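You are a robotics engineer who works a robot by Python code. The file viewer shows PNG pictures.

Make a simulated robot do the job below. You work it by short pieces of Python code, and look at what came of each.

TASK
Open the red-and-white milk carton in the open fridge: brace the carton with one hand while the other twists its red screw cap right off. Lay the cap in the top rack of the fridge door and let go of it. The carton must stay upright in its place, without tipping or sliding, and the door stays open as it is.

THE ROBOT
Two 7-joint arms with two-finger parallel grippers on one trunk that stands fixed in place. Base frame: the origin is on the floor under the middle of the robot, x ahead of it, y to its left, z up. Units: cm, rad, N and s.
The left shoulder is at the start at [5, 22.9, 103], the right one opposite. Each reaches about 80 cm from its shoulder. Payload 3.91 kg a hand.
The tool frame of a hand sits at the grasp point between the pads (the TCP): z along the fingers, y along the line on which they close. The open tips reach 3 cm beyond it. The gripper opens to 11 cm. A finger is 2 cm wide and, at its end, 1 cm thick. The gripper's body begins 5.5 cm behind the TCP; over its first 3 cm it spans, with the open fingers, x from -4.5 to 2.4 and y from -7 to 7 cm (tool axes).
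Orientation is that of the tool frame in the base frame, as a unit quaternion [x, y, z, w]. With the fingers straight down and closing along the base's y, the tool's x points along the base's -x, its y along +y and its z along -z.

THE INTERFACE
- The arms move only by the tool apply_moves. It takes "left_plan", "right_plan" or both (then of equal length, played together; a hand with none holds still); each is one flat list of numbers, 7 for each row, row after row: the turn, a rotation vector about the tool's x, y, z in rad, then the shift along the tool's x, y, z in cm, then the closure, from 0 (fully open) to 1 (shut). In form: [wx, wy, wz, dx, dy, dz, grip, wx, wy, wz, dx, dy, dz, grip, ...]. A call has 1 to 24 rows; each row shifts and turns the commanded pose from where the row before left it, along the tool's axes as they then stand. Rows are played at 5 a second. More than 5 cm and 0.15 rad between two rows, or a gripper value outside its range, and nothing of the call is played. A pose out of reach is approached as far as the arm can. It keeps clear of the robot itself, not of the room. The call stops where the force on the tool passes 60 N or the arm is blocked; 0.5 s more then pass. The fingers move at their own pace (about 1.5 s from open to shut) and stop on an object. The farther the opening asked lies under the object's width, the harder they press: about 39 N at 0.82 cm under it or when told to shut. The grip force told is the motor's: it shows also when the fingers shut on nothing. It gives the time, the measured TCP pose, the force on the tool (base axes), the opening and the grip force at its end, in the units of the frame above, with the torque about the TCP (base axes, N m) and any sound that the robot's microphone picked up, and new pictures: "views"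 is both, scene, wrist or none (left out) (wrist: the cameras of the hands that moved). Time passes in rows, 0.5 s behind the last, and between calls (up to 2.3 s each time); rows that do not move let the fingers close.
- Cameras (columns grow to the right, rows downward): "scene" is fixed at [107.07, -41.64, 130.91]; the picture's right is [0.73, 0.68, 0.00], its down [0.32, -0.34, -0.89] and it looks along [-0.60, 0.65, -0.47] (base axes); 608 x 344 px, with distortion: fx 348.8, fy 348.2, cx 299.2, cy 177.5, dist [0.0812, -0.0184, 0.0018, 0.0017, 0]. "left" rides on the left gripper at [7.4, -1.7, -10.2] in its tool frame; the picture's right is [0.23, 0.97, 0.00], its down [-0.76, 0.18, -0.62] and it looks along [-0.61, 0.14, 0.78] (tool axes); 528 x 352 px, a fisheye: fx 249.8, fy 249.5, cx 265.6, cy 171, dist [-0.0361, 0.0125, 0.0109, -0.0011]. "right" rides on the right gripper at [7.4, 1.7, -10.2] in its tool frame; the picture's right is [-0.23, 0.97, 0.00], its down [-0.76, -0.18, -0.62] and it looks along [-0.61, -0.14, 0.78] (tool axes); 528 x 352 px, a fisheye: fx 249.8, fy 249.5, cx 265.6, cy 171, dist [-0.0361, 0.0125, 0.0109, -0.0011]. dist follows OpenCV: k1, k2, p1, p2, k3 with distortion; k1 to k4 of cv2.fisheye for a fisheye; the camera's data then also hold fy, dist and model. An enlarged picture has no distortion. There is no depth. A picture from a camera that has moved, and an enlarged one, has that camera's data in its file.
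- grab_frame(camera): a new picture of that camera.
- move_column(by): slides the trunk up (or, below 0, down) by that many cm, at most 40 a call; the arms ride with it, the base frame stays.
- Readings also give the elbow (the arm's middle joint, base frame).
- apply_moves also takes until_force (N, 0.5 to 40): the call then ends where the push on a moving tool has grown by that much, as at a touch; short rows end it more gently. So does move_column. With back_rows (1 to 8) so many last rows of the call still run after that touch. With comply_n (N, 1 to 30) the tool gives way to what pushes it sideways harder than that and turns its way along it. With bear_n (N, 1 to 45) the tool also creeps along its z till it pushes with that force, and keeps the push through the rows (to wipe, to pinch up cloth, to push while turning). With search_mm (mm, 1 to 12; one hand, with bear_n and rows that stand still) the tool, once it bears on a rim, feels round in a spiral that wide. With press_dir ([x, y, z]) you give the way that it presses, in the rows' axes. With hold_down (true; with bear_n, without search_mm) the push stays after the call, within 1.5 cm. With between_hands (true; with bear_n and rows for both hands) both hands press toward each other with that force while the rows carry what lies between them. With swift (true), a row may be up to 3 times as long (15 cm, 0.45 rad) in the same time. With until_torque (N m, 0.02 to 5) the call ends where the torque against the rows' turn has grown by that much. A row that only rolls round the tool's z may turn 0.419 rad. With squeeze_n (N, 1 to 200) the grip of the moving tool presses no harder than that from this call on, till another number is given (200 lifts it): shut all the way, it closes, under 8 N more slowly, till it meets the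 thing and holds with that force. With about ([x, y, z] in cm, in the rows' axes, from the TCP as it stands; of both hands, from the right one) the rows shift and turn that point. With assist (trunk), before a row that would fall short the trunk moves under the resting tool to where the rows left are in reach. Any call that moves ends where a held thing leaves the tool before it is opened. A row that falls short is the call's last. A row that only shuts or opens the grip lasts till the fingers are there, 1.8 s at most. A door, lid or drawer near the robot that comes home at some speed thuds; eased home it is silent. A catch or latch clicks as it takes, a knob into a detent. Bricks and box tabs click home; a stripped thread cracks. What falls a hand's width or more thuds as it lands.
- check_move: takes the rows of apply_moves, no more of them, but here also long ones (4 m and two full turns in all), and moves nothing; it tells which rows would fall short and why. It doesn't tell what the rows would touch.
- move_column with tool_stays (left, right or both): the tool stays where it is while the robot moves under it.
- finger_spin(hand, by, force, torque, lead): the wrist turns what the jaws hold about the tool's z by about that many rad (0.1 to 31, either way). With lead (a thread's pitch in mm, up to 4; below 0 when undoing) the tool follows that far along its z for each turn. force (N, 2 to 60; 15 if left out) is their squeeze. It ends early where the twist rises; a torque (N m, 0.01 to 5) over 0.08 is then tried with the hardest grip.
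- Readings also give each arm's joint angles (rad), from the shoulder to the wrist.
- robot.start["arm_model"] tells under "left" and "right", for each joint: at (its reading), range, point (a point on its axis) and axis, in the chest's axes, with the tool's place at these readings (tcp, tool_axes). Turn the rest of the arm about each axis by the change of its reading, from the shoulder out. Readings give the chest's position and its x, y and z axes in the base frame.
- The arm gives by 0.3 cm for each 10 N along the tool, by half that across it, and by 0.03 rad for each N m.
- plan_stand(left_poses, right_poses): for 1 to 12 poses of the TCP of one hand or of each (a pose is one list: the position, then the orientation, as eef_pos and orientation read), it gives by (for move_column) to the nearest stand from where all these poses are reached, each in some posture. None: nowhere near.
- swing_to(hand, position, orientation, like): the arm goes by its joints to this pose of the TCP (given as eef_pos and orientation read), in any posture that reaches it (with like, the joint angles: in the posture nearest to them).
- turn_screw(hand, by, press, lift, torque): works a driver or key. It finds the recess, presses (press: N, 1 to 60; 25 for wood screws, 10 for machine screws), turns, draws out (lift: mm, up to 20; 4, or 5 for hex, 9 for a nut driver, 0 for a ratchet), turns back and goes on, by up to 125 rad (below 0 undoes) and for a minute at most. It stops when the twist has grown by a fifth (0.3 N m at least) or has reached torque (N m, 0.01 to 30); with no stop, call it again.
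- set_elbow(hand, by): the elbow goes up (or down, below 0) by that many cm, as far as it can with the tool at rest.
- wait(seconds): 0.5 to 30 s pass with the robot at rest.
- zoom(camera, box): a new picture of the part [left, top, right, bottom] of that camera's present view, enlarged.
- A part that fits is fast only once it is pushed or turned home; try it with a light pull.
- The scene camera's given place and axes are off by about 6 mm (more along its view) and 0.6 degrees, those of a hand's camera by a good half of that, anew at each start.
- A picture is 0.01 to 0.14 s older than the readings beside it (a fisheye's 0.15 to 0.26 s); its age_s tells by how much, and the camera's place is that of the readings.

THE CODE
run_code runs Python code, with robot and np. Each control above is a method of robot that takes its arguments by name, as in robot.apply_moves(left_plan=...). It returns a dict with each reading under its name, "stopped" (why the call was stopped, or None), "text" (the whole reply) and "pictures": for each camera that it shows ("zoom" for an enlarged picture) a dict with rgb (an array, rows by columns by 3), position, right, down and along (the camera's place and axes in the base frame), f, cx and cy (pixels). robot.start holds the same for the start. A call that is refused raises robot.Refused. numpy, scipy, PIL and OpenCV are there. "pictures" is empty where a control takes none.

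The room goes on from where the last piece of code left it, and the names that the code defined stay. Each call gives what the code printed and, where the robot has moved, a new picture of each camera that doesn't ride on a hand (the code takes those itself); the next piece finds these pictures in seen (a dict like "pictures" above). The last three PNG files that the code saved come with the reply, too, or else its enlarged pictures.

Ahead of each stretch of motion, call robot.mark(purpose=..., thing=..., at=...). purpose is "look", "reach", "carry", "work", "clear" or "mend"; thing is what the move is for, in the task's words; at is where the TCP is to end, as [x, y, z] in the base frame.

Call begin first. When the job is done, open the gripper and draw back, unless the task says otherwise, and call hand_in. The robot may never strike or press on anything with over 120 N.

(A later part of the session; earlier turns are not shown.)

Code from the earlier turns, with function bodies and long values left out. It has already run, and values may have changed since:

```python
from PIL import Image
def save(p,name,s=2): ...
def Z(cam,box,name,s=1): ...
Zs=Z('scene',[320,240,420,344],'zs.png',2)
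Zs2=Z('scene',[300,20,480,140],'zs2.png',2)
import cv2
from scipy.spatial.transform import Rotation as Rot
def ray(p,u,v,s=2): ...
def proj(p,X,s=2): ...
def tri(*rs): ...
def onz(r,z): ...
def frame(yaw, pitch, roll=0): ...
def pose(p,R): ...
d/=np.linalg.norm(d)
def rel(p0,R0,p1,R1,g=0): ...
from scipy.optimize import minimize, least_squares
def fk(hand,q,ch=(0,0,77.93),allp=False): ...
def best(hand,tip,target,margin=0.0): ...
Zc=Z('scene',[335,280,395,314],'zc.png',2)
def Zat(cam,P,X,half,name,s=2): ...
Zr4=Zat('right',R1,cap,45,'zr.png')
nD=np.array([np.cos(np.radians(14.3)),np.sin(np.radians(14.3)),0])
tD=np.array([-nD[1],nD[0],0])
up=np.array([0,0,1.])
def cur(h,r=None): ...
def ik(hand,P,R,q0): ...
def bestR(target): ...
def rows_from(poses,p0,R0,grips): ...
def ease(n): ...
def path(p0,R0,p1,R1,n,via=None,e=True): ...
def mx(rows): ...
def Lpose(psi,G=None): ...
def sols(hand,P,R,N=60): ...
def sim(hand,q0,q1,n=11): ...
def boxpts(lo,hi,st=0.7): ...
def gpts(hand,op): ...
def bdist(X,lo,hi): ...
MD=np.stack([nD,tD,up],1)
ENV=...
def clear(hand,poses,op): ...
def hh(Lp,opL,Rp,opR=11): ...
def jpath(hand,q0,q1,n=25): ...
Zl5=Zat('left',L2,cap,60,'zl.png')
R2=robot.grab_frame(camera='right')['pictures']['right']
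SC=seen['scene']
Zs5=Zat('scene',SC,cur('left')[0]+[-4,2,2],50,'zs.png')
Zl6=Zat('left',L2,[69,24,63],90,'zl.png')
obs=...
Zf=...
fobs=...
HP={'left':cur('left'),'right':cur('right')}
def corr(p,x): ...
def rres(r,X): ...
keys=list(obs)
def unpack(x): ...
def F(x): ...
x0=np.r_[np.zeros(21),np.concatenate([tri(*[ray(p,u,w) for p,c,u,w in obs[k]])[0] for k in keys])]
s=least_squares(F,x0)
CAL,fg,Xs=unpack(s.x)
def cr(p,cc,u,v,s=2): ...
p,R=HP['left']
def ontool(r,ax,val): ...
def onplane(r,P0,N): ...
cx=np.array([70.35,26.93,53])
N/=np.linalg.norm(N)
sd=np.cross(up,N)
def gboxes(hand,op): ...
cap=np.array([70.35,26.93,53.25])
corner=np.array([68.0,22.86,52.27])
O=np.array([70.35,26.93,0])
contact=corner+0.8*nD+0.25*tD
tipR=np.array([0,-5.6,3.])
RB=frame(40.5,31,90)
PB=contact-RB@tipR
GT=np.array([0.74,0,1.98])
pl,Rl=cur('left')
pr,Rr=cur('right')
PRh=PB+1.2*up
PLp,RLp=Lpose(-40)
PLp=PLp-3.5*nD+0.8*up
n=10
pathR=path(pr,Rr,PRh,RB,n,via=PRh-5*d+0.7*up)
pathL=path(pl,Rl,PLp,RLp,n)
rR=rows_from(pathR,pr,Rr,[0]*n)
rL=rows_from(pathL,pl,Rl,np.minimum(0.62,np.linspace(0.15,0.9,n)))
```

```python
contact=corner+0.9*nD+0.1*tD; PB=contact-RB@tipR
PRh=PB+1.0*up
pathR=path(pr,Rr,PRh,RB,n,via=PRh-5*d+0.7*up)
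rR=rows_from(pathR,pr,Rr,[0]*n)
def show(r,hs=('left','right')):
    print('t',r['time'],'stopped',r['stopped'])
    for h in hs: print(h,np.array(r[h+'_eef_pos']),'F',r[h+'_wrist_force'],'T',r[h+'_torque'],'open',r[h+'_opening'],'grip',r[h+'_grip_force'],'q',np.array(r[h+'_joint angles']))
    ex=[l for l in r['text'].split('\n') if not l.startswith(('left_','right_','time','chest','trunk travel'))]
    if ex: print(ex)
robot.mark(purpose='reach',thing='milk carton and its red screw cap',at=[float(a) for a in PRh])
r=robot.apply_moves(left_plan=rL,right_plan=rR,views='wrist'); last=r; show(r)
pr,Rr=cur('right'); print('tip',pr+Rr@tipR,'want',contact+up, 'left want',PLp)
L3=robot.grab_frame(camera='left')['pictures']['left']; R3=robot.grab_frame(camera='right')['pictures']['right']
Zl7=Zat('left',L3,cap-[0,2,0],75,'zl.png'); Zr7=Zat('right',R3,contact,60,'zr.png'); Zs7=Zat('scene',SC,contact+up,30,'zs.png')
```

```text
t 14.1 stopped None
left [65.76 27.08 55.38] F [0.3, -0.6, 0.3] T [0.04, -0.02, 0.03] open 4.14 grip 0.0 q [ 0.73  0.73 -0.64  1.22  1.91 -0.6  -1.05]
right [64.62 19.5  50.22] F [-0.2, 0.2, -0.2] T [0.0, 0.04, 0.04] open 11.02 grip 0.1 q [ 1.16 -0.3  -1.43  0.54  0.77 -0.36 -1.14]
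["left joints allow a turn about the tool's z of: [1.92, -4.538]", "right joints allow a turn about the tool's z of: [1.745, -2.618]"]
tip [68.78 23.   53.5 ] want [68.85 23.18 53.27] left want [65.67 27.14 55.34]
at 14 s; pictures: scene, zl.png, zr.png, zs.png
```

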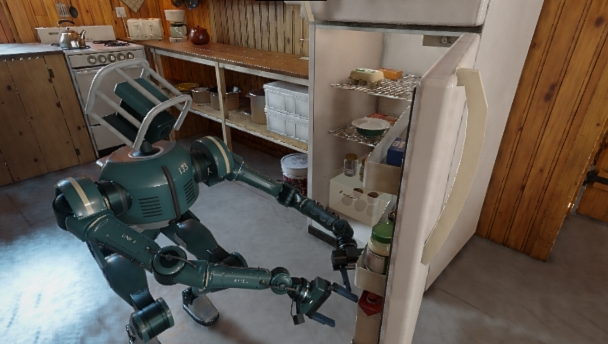

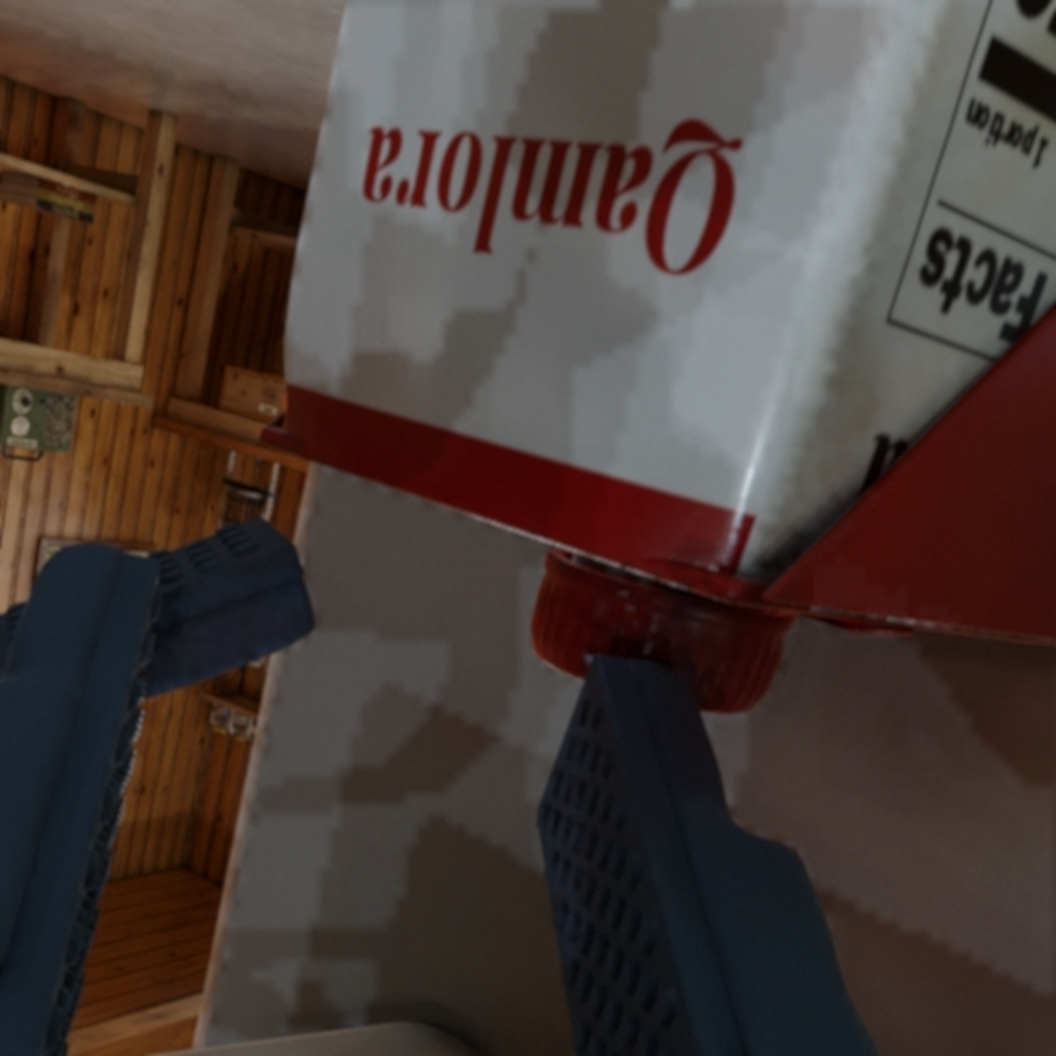

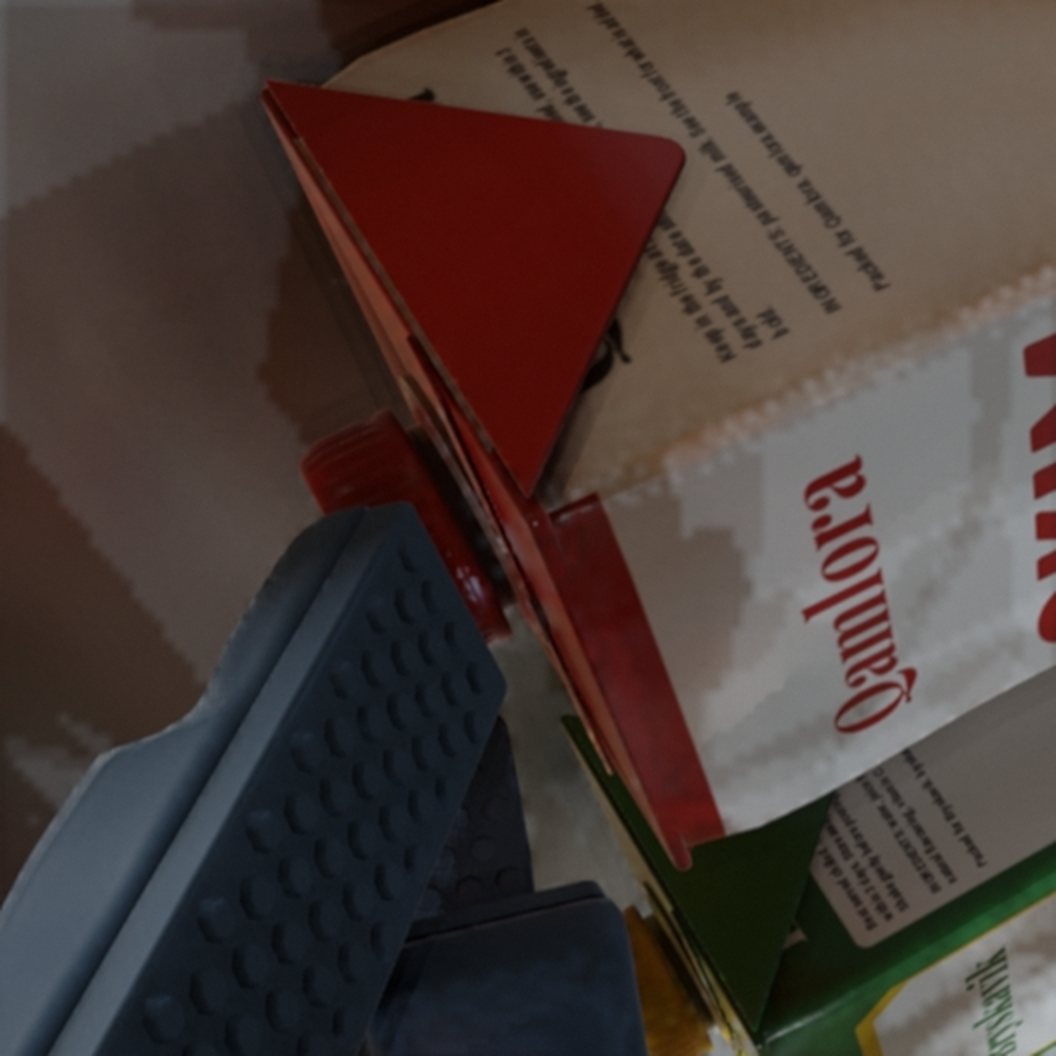

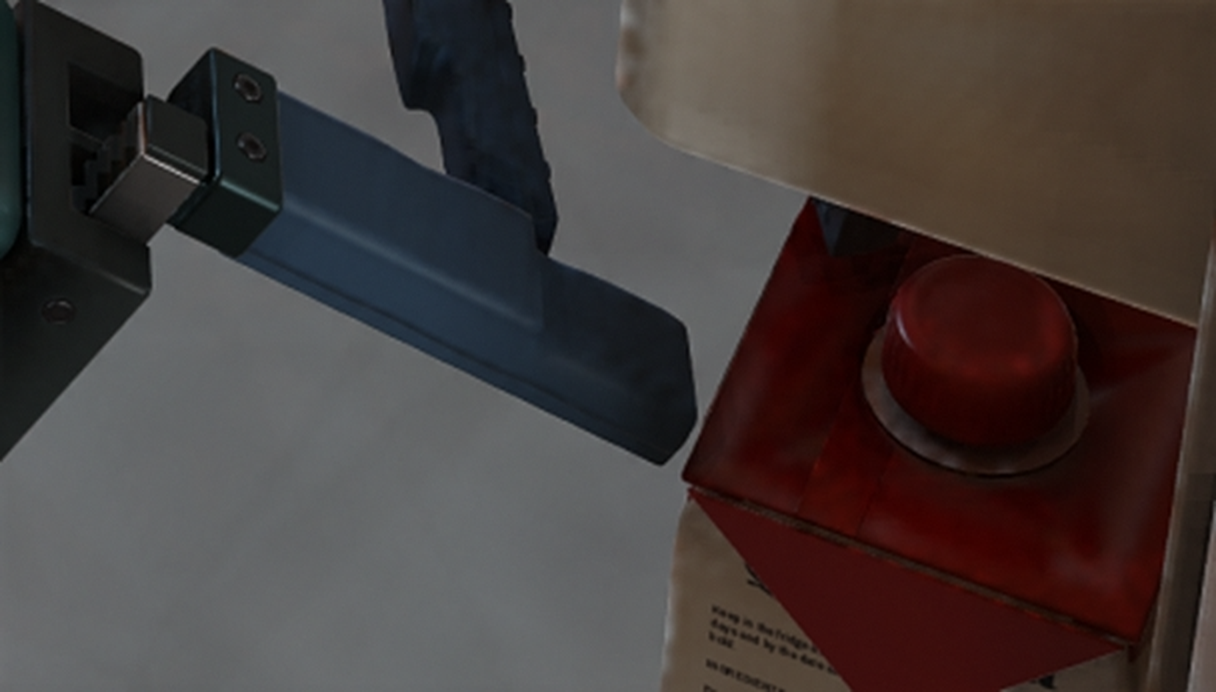

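```python
print(r['text'])
print('c1',tri(cr(Zl7,'l',262,433),cr(Zr7,'r',538,522),cr(Zs7,'s',683,479)))
print('c2',tri(cr(Zl7,'l',760,598),cr(Zr7,'r',683,868)))
print('c4',tri(cr(Zs7,'s',1135,642),cr(Zr7,'r',265,92)))
S2=robot.grab_frame(camera='scene')['pictures']['scene']
a=robot.start['pictures']['scene']['rgb'][:,280:520];b=SC['rgb'][:,280:520];c=S2['rgb'][:,280:520]
Image.fromarray(np.hstack([a,b,c]).astype(np.uint8)).resize((1440,688),Image.LANCZOS).save('cmp.png')
Zs8=Z('scene',[270,190,420,344],'zs.png',2)
save(R3,'r.png')
```

```text
time: 14.1
left_eef_pos: [65.76, 27.08, 55.38]
left_orientation: [0.274, 0.755, -0.205, 0.56]
left_wrist_force: [0.3, -0.6, 0.3]
left_torque: [0.04, -0.02, 0.03]
left_opening: 4.14
left_grip_force: 0.0
left_joint angles: [0.728, 0.731, -0.641, 1.216, 1.906, -0.6, -1.051]
left_elbow: [21.99, 43.03, 61.16]
right_eef_pos: [64.62, 19.5, 50.22]
right_orientation: [0.788, -0.367, 0.208, -0.449]
right_wrist_force: [-0.2, 0.2, -0.2]
right_torque: [0.0, 0.04, 0.04]
right_opening: 11.02
right_grip_force: 0.1
right_joint angles: [1.161, -0.3, -1.428, 0.538, 0.771, -0.365, -1.143]
right_elbow: [31.64, -11.8, 66.77]
left joints allow a turn about the tool's z of: [1.92, -4.538]
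right joints allow a turn about the tool's z of: [1.745, -2.618]
trunk travel left (down, up): [0.0, 50.3]
chest position: [0.03, 0.02, 77.87]
chest axes: [[1.0, 0.0, 0.0], [0.0, 1.0, 0.0], [0.0, 0.0, 1.0]]
c1 (array([69.29, 22.74, 52.43]), array([0.3 , 0.24, 0.33]))
c2 (array([67.47, 29.36, 52.47]), array([0.13, 0.13]))
c4 (array([75.69, 24.76, 52.51]), array([0.16, 0.16]))
zs.png (346, 608, 3) {'position': array([107.07, -41.64, 130.91]), 'right': array([0.73, 0.68, 0.  ]), 'down': array([ 0.32, -0.34, -0.89]), 'along': array([-0.6 ,  0.65, -0.47]), 'f': 796.9, 'cx': 200.8, 'cy': -28.2, 'age_s': 0.083}
at 14 s; pictures: cmp.png, zs.png, r.png
```

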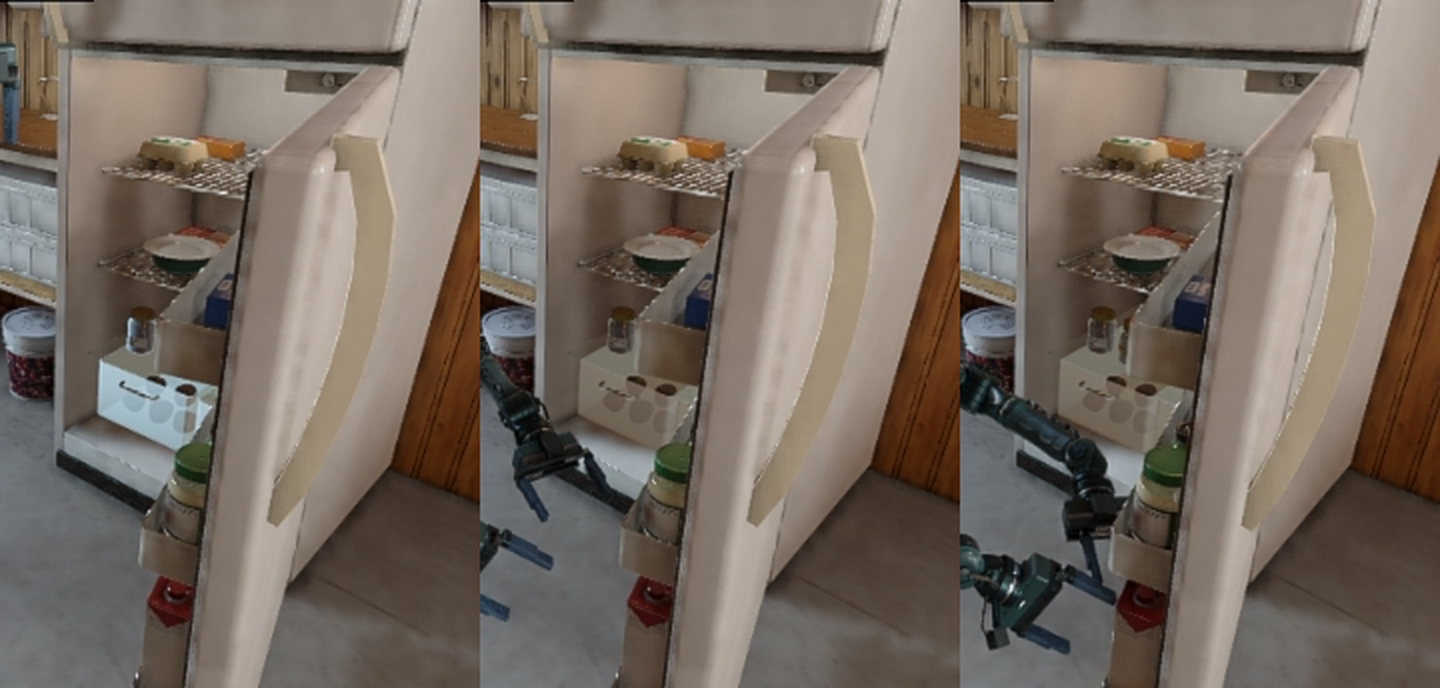

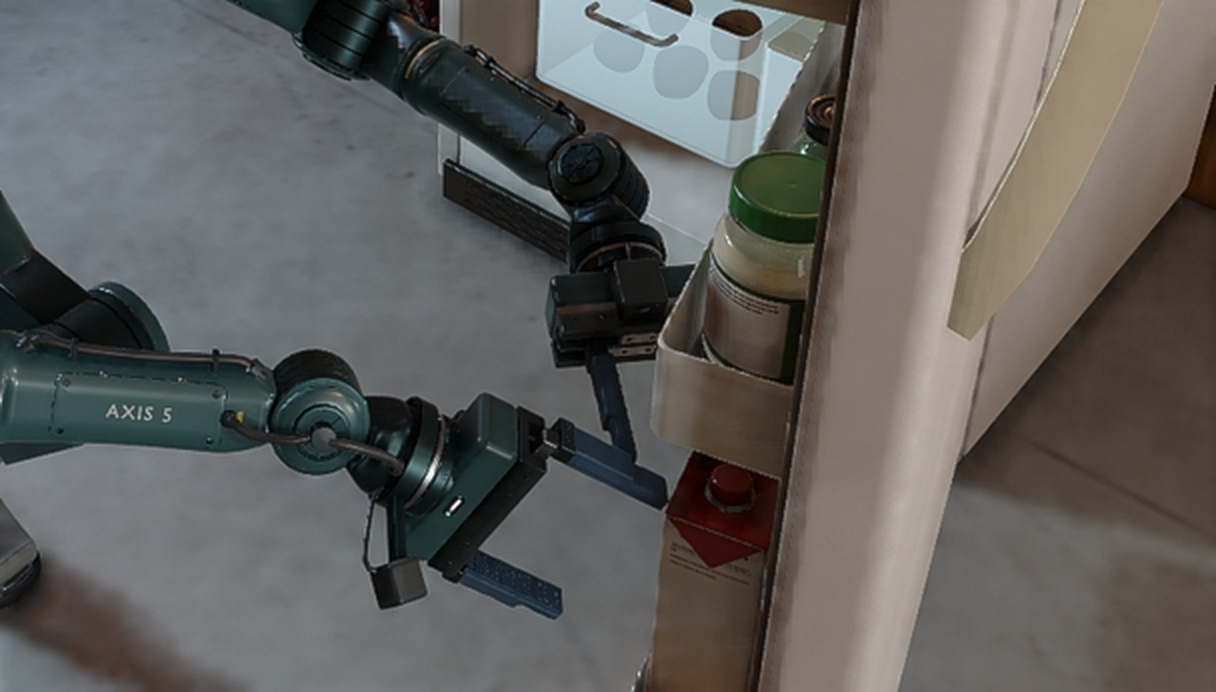

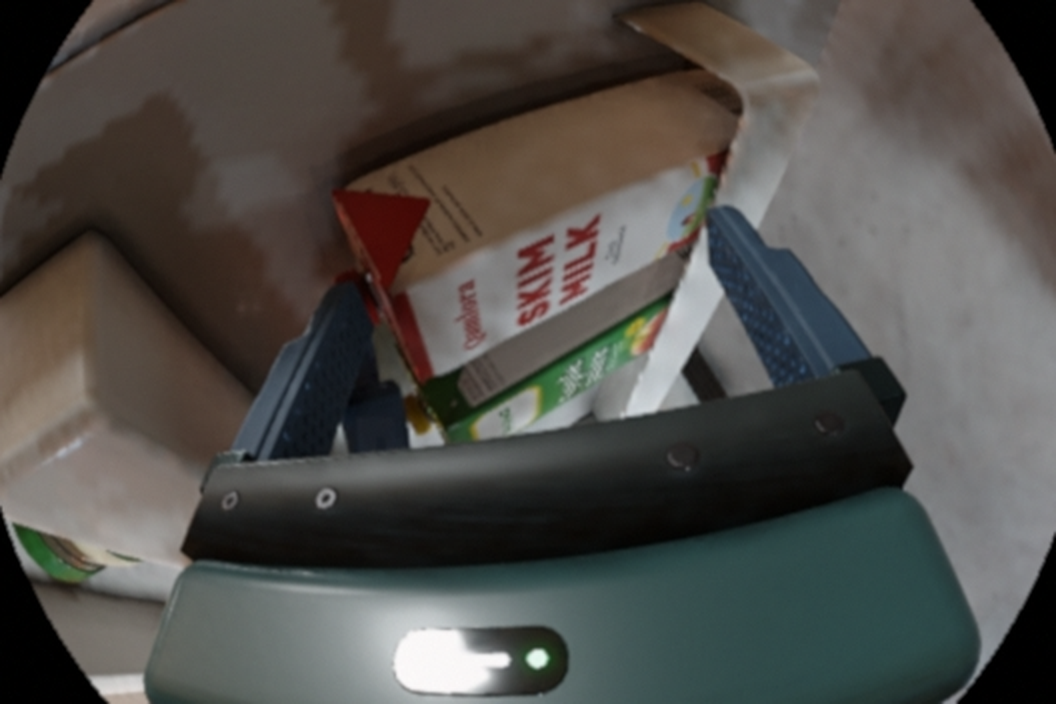

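```python
a=onz(cr(Zc,'s',375,432),52.27); b=onz(cr(Zs7,'s',683,479),52.27); print('c1',a,b,(b-a)@MD)
a=onz(cr(Zc,'s',676,279),53.75); b=onz(cr(Zs7,'s',983,313),53.75); print('cap',a,b,(b-a)@MD)
# same zoom box as at the start, for a direct comparison
def Zfix(box): return robot.zoom(camera='scene',box=box)['pictures']['zoom']
Zc2=Zfix([335,280,395,314]); Zh2=Zfix([300,20,480,140]); Zq=Zfix([320,240,420,344])
def shift(A,B,box,m=60):
    g=lambda p:cv2.GaussianBlur(cv2.cvtColor(p['rgb'].astype(np.uint8),cv2.COLOR_RGB2GRAY).astype(np.float32),(0,0),1.0)
    e=lambda im:cv2.magnitude(cv2.Sobel(im,cv2.CV_32F,1,0),cv2.Sobel(im,cv2.CV_32F,0,1))
    a,b=e(g(A)),e(g(B)); l,t,r_,b_=box
    res=cv2.matchTemplate(b,a[t:b_,l:r_],cv2.TM_CCOEFF_NORMED)
    x0,y0=max(1,l-m),max(1,t-m); sub=res[y0:min(res.shape[0]-1,t+m),x0:min(res.shape[1]-1,l+m)]
    j,i=np.unravel_index(sub.argmax(),sub.shape); i+=x0;j+=y0
    f=lambda m1,c,p1:0.5*(m1-p1)/(m1-2*c+p1)
    return np.array([i-l+f(*res[j,i-1:i+2]),j-t+f(*res[j-1:j+2,i])]),float(res[j,i])
def disp(A,B,box,z,m=60):
    s_,q=shift(A,B,box,m); c=np.array([(box[0]+box[2])/2,(box[1]+box[3])/2])
    return ((onz(cr(B,'s',*(c+s_),1),z)-onz(cr(A,'s',*c,1),z))@MD)[:2],round(q,2)
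BOX={'carton':(Zc,(200,225,370,344),51),'rack':(Zs,(232,60,320,160),65),'handle':(Zs2,(455,125,550,200),119)}
for k,Bn in [('carton',Zc2),('rack',Zq),('handle',Zh2)]: print(k,disp(BOX[k][0],Bn,BOX[k][1],BOX[k][2]))
print('cap',tri(cr(Zl7,'l',645,690),cr(Zs7,'s',983,313)))
N=np.array([71.5,27.2,53])-np.array(Zl7['position']); N[2]=0; N/=np.linalg.norm(N); sd=np.cross(up,N); cx=np.array([71.5,27.2,53])
for uv in [(548,553),(532,625),(537,655),(795,620),(782,672),(752,708)]:
    X=onplane(cr(Zl7,'l',*uv),cx,N); print('cap edge',round((X-cx)@sd,2),round(X[2],2))
print(sd)
pl,Rl=cur('left')
for x,y in [(1,2.2),(1,3.2),(-1,2.2),(1,-2.2)]: print('left finger tip',((pl+Rl@np.array([x,y,3])-O)@MD))
```

```text
c1 [68.12 22.88 52.27] [69.53 22.97 52.27] [ 1.38 -0.26  0.  ]
cap [70.36 26.92 53.75] [71.62 27.17 53.75] [ 1.28 -0.07  0.  ]
carton (array([0.43, 0.51]), 0.19)
rack (array([ 1.31, -0.21]), 0.66)
handle (array([1.4 , 0.15]), 0.79)
cap (array([71.78, 26.79, 54.1 ]), array([0.05, 0.05]))
cap edge -1.79 52.81
cap edge -1.76 53.63
cap edge -1.61 53.94
cap edge 1.05 52.83
cap edge 1.09 53.41
cap edge 0.9 53.88
[ 0.36  0.93 -0.  ]
left finger tip [-1.12  0.46 53.55]
left finger tip [-0.31  1.05 53.55]
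left finger tip [-0.78 -0.   55.46]
left finger tip [-4.69 -2.1  53.56]
at 14 s; pictures: 154_zoom.png, 155_zoom.png, 156_zoom.png
```

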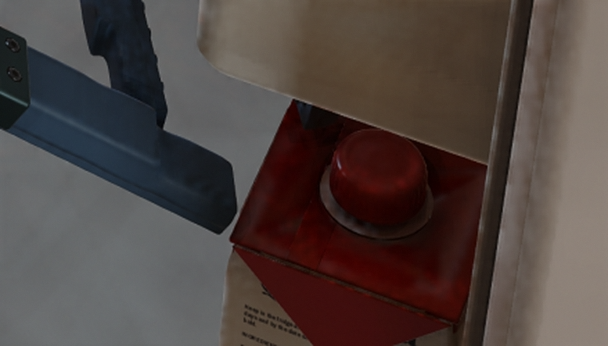

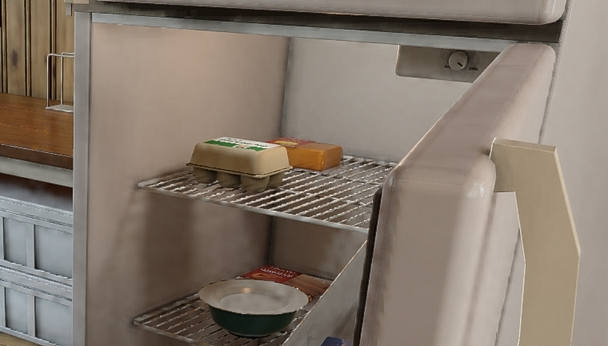

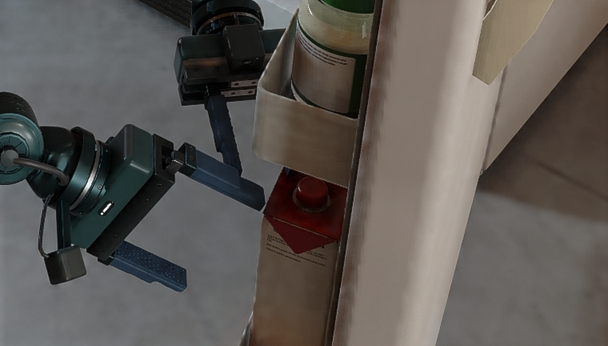

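```python
capN=np.array([71.68,26.98,53.4])
def capclear(hand,poses,op,c):
    g=gpts(hand,op); m=1e9
    for p,R in poses:
        X=g@R.T+p; a=np.linalg.norm(X[:,:2]-c[:2],axis=1)-1.37; b=X[:,2]-(c[2]+0.55)
        m=min(m,(np.hypot(np.maximum(a,0),np.maximum(b,0))+np.minimum(np.maximum(a,b),0)).min())
    return round(float(m),2)
PG,RG=Lpose(-40,capN); fw=np.array([np.cos(np.radians(-40)),np.sin(np.radians(-40)),0]); lf=np.cross(up,fw)
pathL=path(pl,Rl,PG,RG,8,via=PG-3.6*fw+0.3*lf+0.3*up)
O=np.array([71.68,26.98,0])
print([capclear('left',[x],4.1,capN) for x in [(pl,Rl)]+pathL],clear('left',pathL,4.1),[min(hh(x,4.1,cur('right'))) for x in pathL])
rL=rows_from(pathL,pl,Rl,[0.62]*8); print(mx(rL),robot.check_move(left_plan=rL)['text'])
```

```text
[0.72, 0.66, 0.61, 0.54, 0.57, 0.63, 0.72, 0.77, 0.79] {'lowrack': 11.2, 'midrack': 0.6, 'midstuff': 6.9, 'toprack': 27.8, 'door': 1.3, 'milk': 0.6, 'juice': 1.7, 'juicecap': 0.3} [0.6, 0.8, 0.9, 0.9, 0.9, 1.1, 1.1, 1.1]
(np.float64(0.001), np.float64(0.83)) every row is in reach
at 14 s; pictures: scene
```

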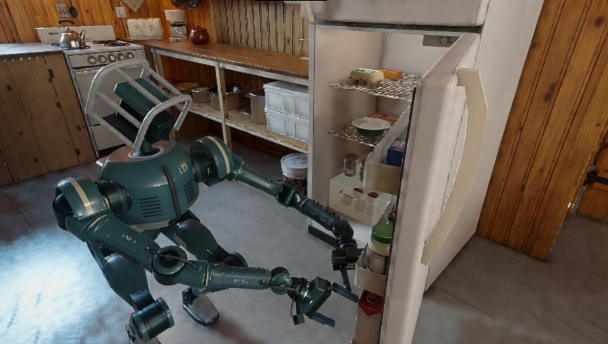

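```python
robot.mark(purpose='reach',thing='red screw cap',at=[float(a) for a in PG])
r=robot.apply_moves(left_plan=rL,views='none'); last=r; show(r)
pl,Rl=cur('left'); print('G',pl+Rl@GT,'want',capN)
def door():
    q=Zfix([320,240,420,344]); h=Zfix([300,20,480,140])
    return disp(Zs,q,BOX['rack'][1],65),disp(Zs2,h,BOX['handle'][1],119)
print(door())
def look(c=None):
    global Zl8,Zr8,Zs8
    c=cap if c is None else c
    L=robot.grab_frame(camera='left')['pictures']['left']; R_=robot.grab_frame(camera='right')['pictures']['right']
    Zl8=Zat('left',L,c,65,'zl.png'); Zr8=Zat('right',R_,c-[1,2,0.5],60,'zr.png'); Zs8=Zfix([335,280,395,314]); save(Zs8,'zs.png')
look(capN)
```

```text
t 16.4 stopped None
left [70.33 28.08 54.59] F [0.0, 0.1, -1.0] T [-0.02, 0.05, 0.01] open 4.14 grip 0.0 q [ 0.87  0.57 -0.6   0.87  1.93 -0.73 -1.25]
right [64.6  19.49 50.2 ] F [0.2, 0.4, 0.1] T [-0.03, -0.02, -0.04] open 11.02 grip 0.1 q [ 1.16 -0.3  -1.43  0.54  0.77 -0.36 -1.14]
["left joints allow a turn about the tool's z of: [1.745, -4.538]"]
G [71.61 27.01 53.3 ] want [71.68 26.98 53.4 ]
((array([ 1.48, -0.23]), 0.66), (array([1.46, 0.16]), 0.77))
at 16 s; pictures: scene, zl.png, zr.png, zs.png
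```

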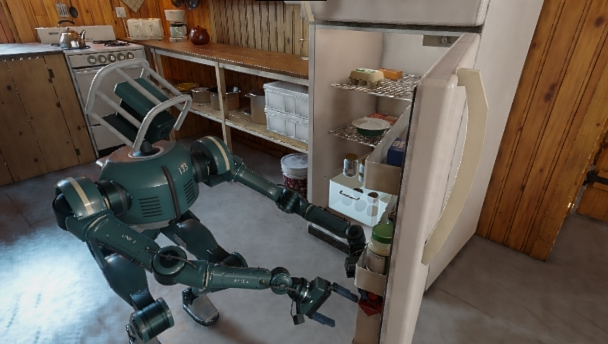

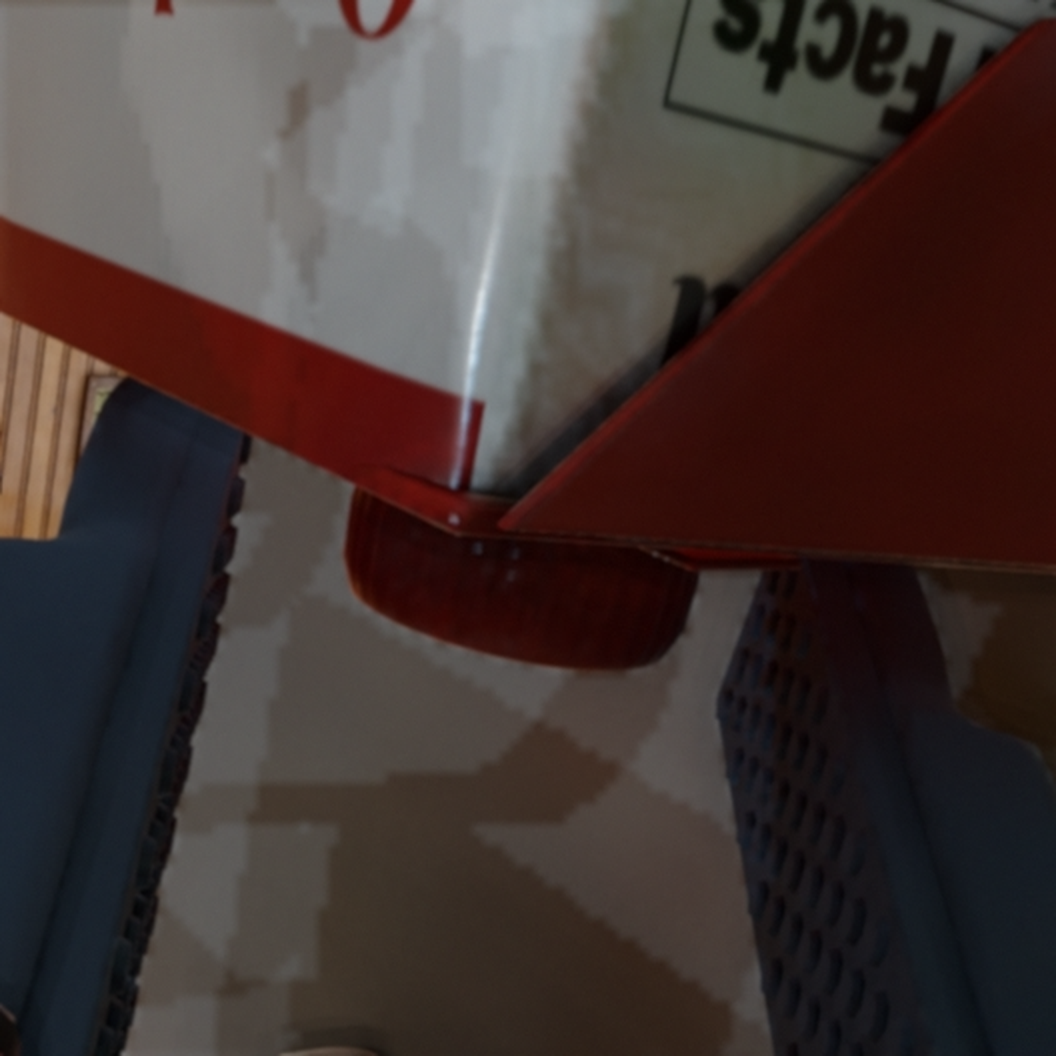

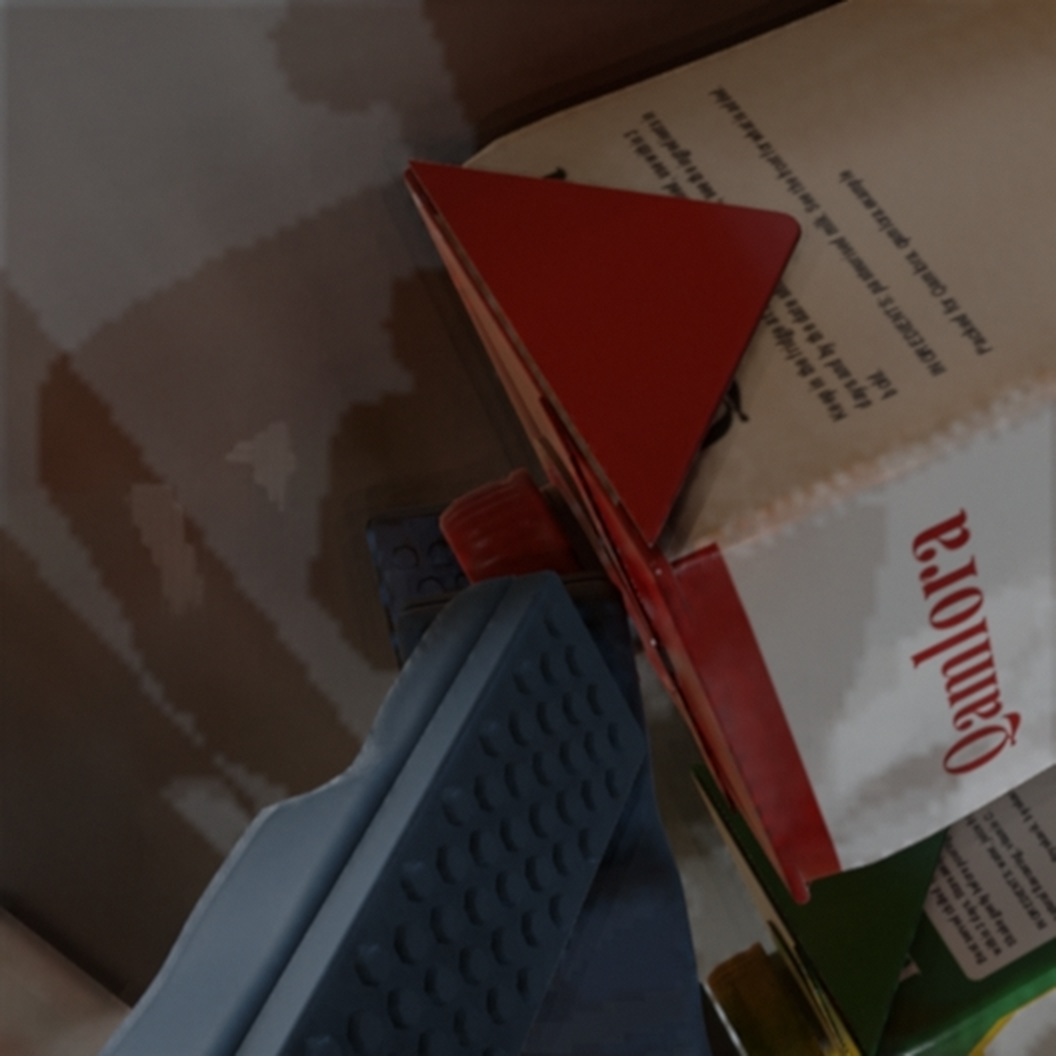

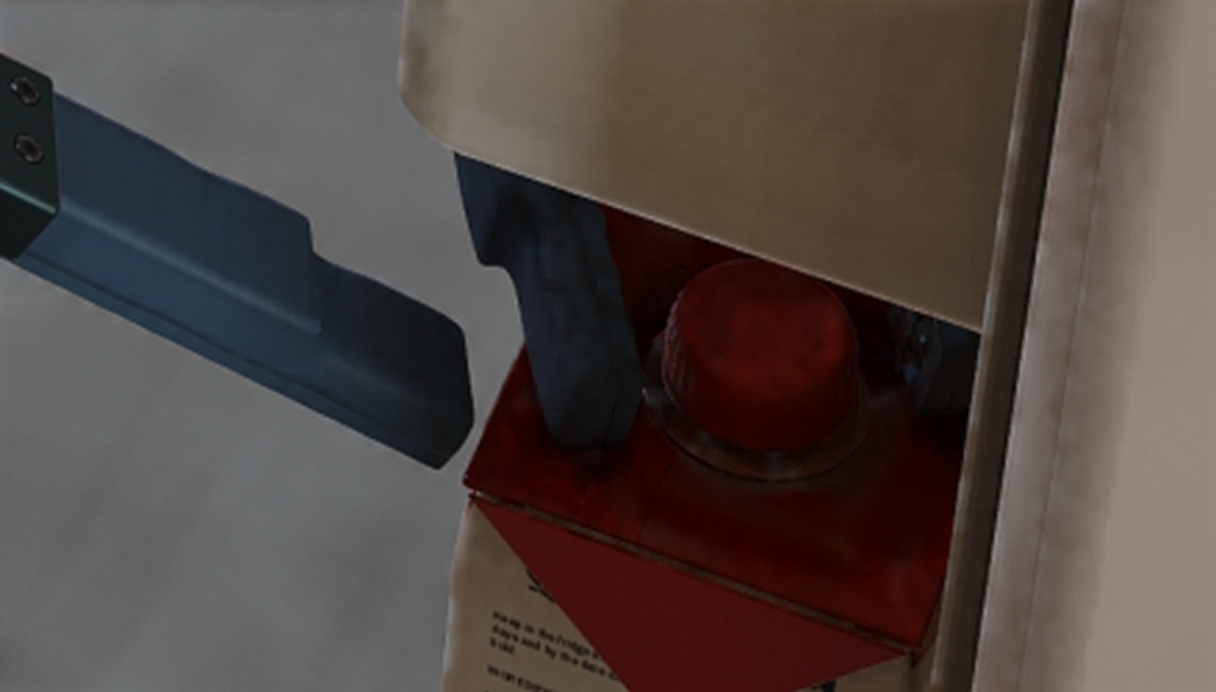

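```python
for nm,uv,tp in [('rf',(626,445),(1,-2.3,3.05)),('lf',(917,411),(1,2.3,3.05))]:
    X=pl+Rl@np.array(tp); print(nm,X,onz(cr(Zs8,'s',*uv),X[2]))
X=onz(cr(Zs8,'s',765,318),53.9); print('cap',X,Rl.T@(X-[0,0,0.5]-pl))
r1,r2=cr(Zl8,'l',346,550),cr(Zl8,'l',695,600); dm=(r1[1]+r2[1]); dm/=np.linalg.norm(dm); ang=np.arccos(r1[1]@r2[1])/2
X=r1[0]+dm*1.39/np.sin(ang); print('cap by size',X,Rl.T@(X-pl))
X2=onplane((r1[0],dm),capN,fw); print(X2,Rl.T@(X2-pl))
print('cap far side from right cam',onplane(cr(Zr8,'r',441,517),capN,np.cross(up,fw)*0+np.array([0.4,0.92,0])))
print('top front edge',onplane(cr(Zl8,'l',505,660),capN-1.25*fw,fw))
print('c1',tri(cr(Zr8,'r',660,572),cr(Zs8,'s',464,485)),'c2',tri(cr(Zr8,'r',800,903),cr(Zl8,'l',480,535)))
```

```text
rf [70.86 24.64 52.72] [71.07 24.72 52.72]
lf [73.82 28.16 52.74] [73.76 28.02 52.74]
cap [71.76 27.02 53.9 ] [0.61 0.1  2.05]
cap by size [72.22 26.96 53.73] [0.18 0.36 2.33]
[71.86 27.2  53.64] [0.39 0.31 1.94]
cap far side from right cam [72.81 26.49 54.1 ]
top front edge [70.82 27.91 54.01]
c1 (array([69.55, 22.89, 52.52]), array([0.18, 0.18])) c2 (array([67.74, 29.61, 52.58]), array([0.05, 0.05]))
at 16 s; pictures: none, as the robot has not moved
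```

```python
robot.mark(purpose='reach',thing='red screw cap',at=[float(a) for a in pl])
r=robot.apply_moves(left_plan=[0,0,0,0,0.15,0,0.70, 0,0,0,0,0,0,1.0],squeeze_n=15,views='none'); last=r; show(r)
print(door())
look(capN)
```

```text
t 17.6 stopped None
left [70.48 28.16 54.76] F [0.4, -0.5, 0.9] T [0.07, -0.08, 0.02] open 2.66 grip 14.3 q [ 0.88  0.57 -0.6   0.86  1.93 -0.73 -1.25]
right [64.61 19.48 50.2 ] F [0.4, -1.1, 0.0] T [-0.02, 0.0, -0.03] open 11.02 grip 0.1 q [ 1.16 -0.3  -1.43  0.54  0.77 -0.36 -1.14]
["left joints allow a turn about the tool's z of: [1.745, -4.538]"]
((array([ 1.54, -0.24]), 0.65), (array([1.54, 0.16]), 0.78))
at 18 s; pictures: scene, zl.png, zr.png, zs.png
```

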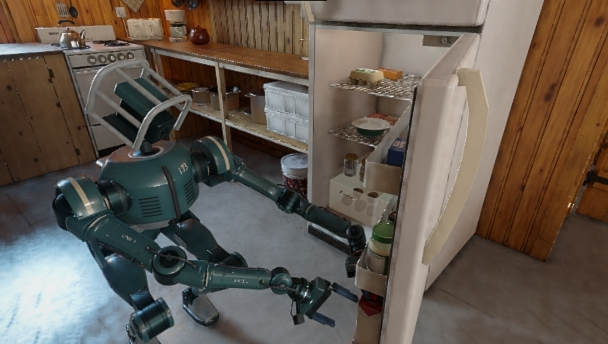

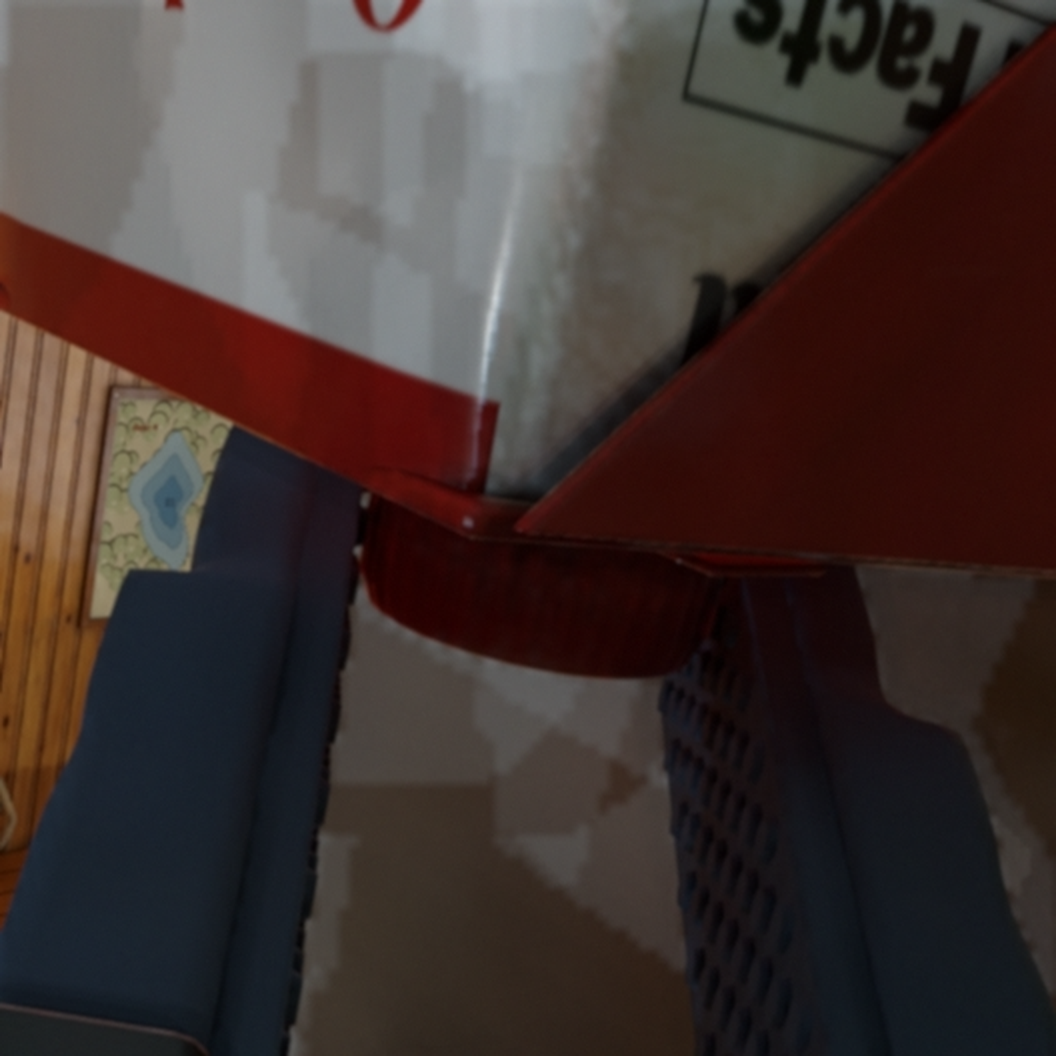

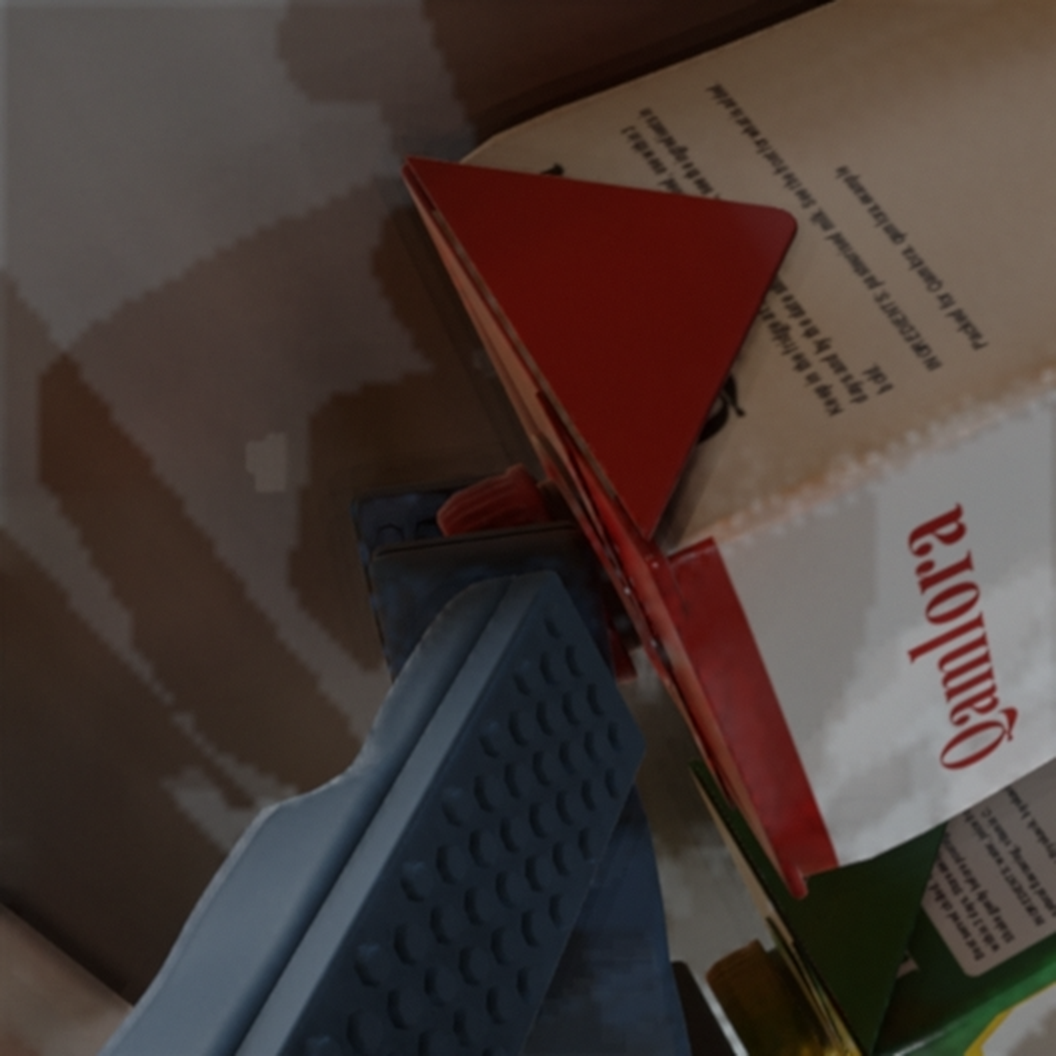

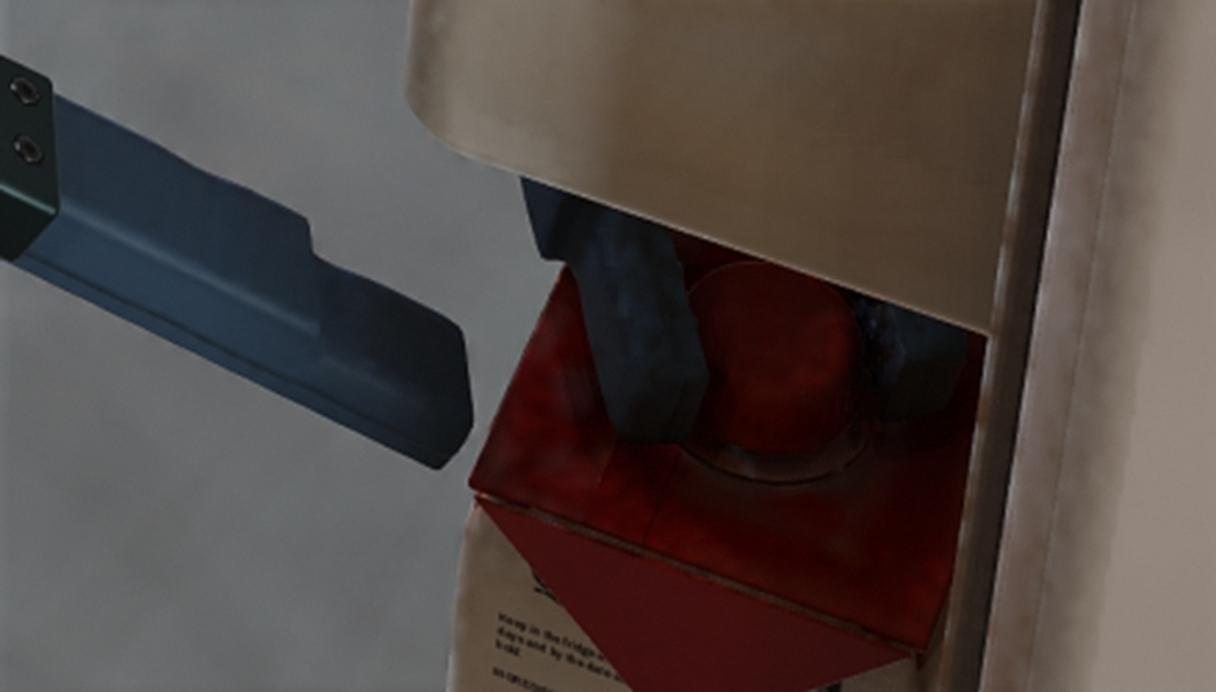

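```python
pl,Rl=cur('left'); mv=-1.42*nD+0.22*tD
ps=path(pl,Rl,pl+mv,Rl,8)
robot.mark(purpose='mend',thing='fridge door',at=[float(a) for a in pl+mv])
r=robot.apply_moves(left_plan=rows_from(ps,pl,Rl,[1]*8),views='none'); last=r; show(r)
print(door())
look(cap)
pl,Rl=cur('left'); print('G',pl+Rl@GT)
```

```text
t 19.4 stopped None
left [69.13 28.07 54.57] F [-0.3, 1.2, 0.0] T [0.07, -0.07, -0.02] open 2.66 grip 14.0 q [ 0.83  0.63 -0.64  0.97  1.96 -0.69 -1.2 ]
right [64.6  19.49 50.19] F [0.5, 0.2, -0.3] T [-0.02, -0.01, -0.01] open 11.02 grip 0.1 q [ 1.16 -0.3  -1.43  0.54  0.77 -0.36 -1.14]
["left joints allow a turn about the tool's z of: [1.745, -4.538]"]
((array([ 0.09, -0.02]), 0.8), (array([0.06, 0.03]), 0.95))
G [70.42 27.   53.28]
at 19 s; pictures: scene, zl.png, zr.png, zs.png
```

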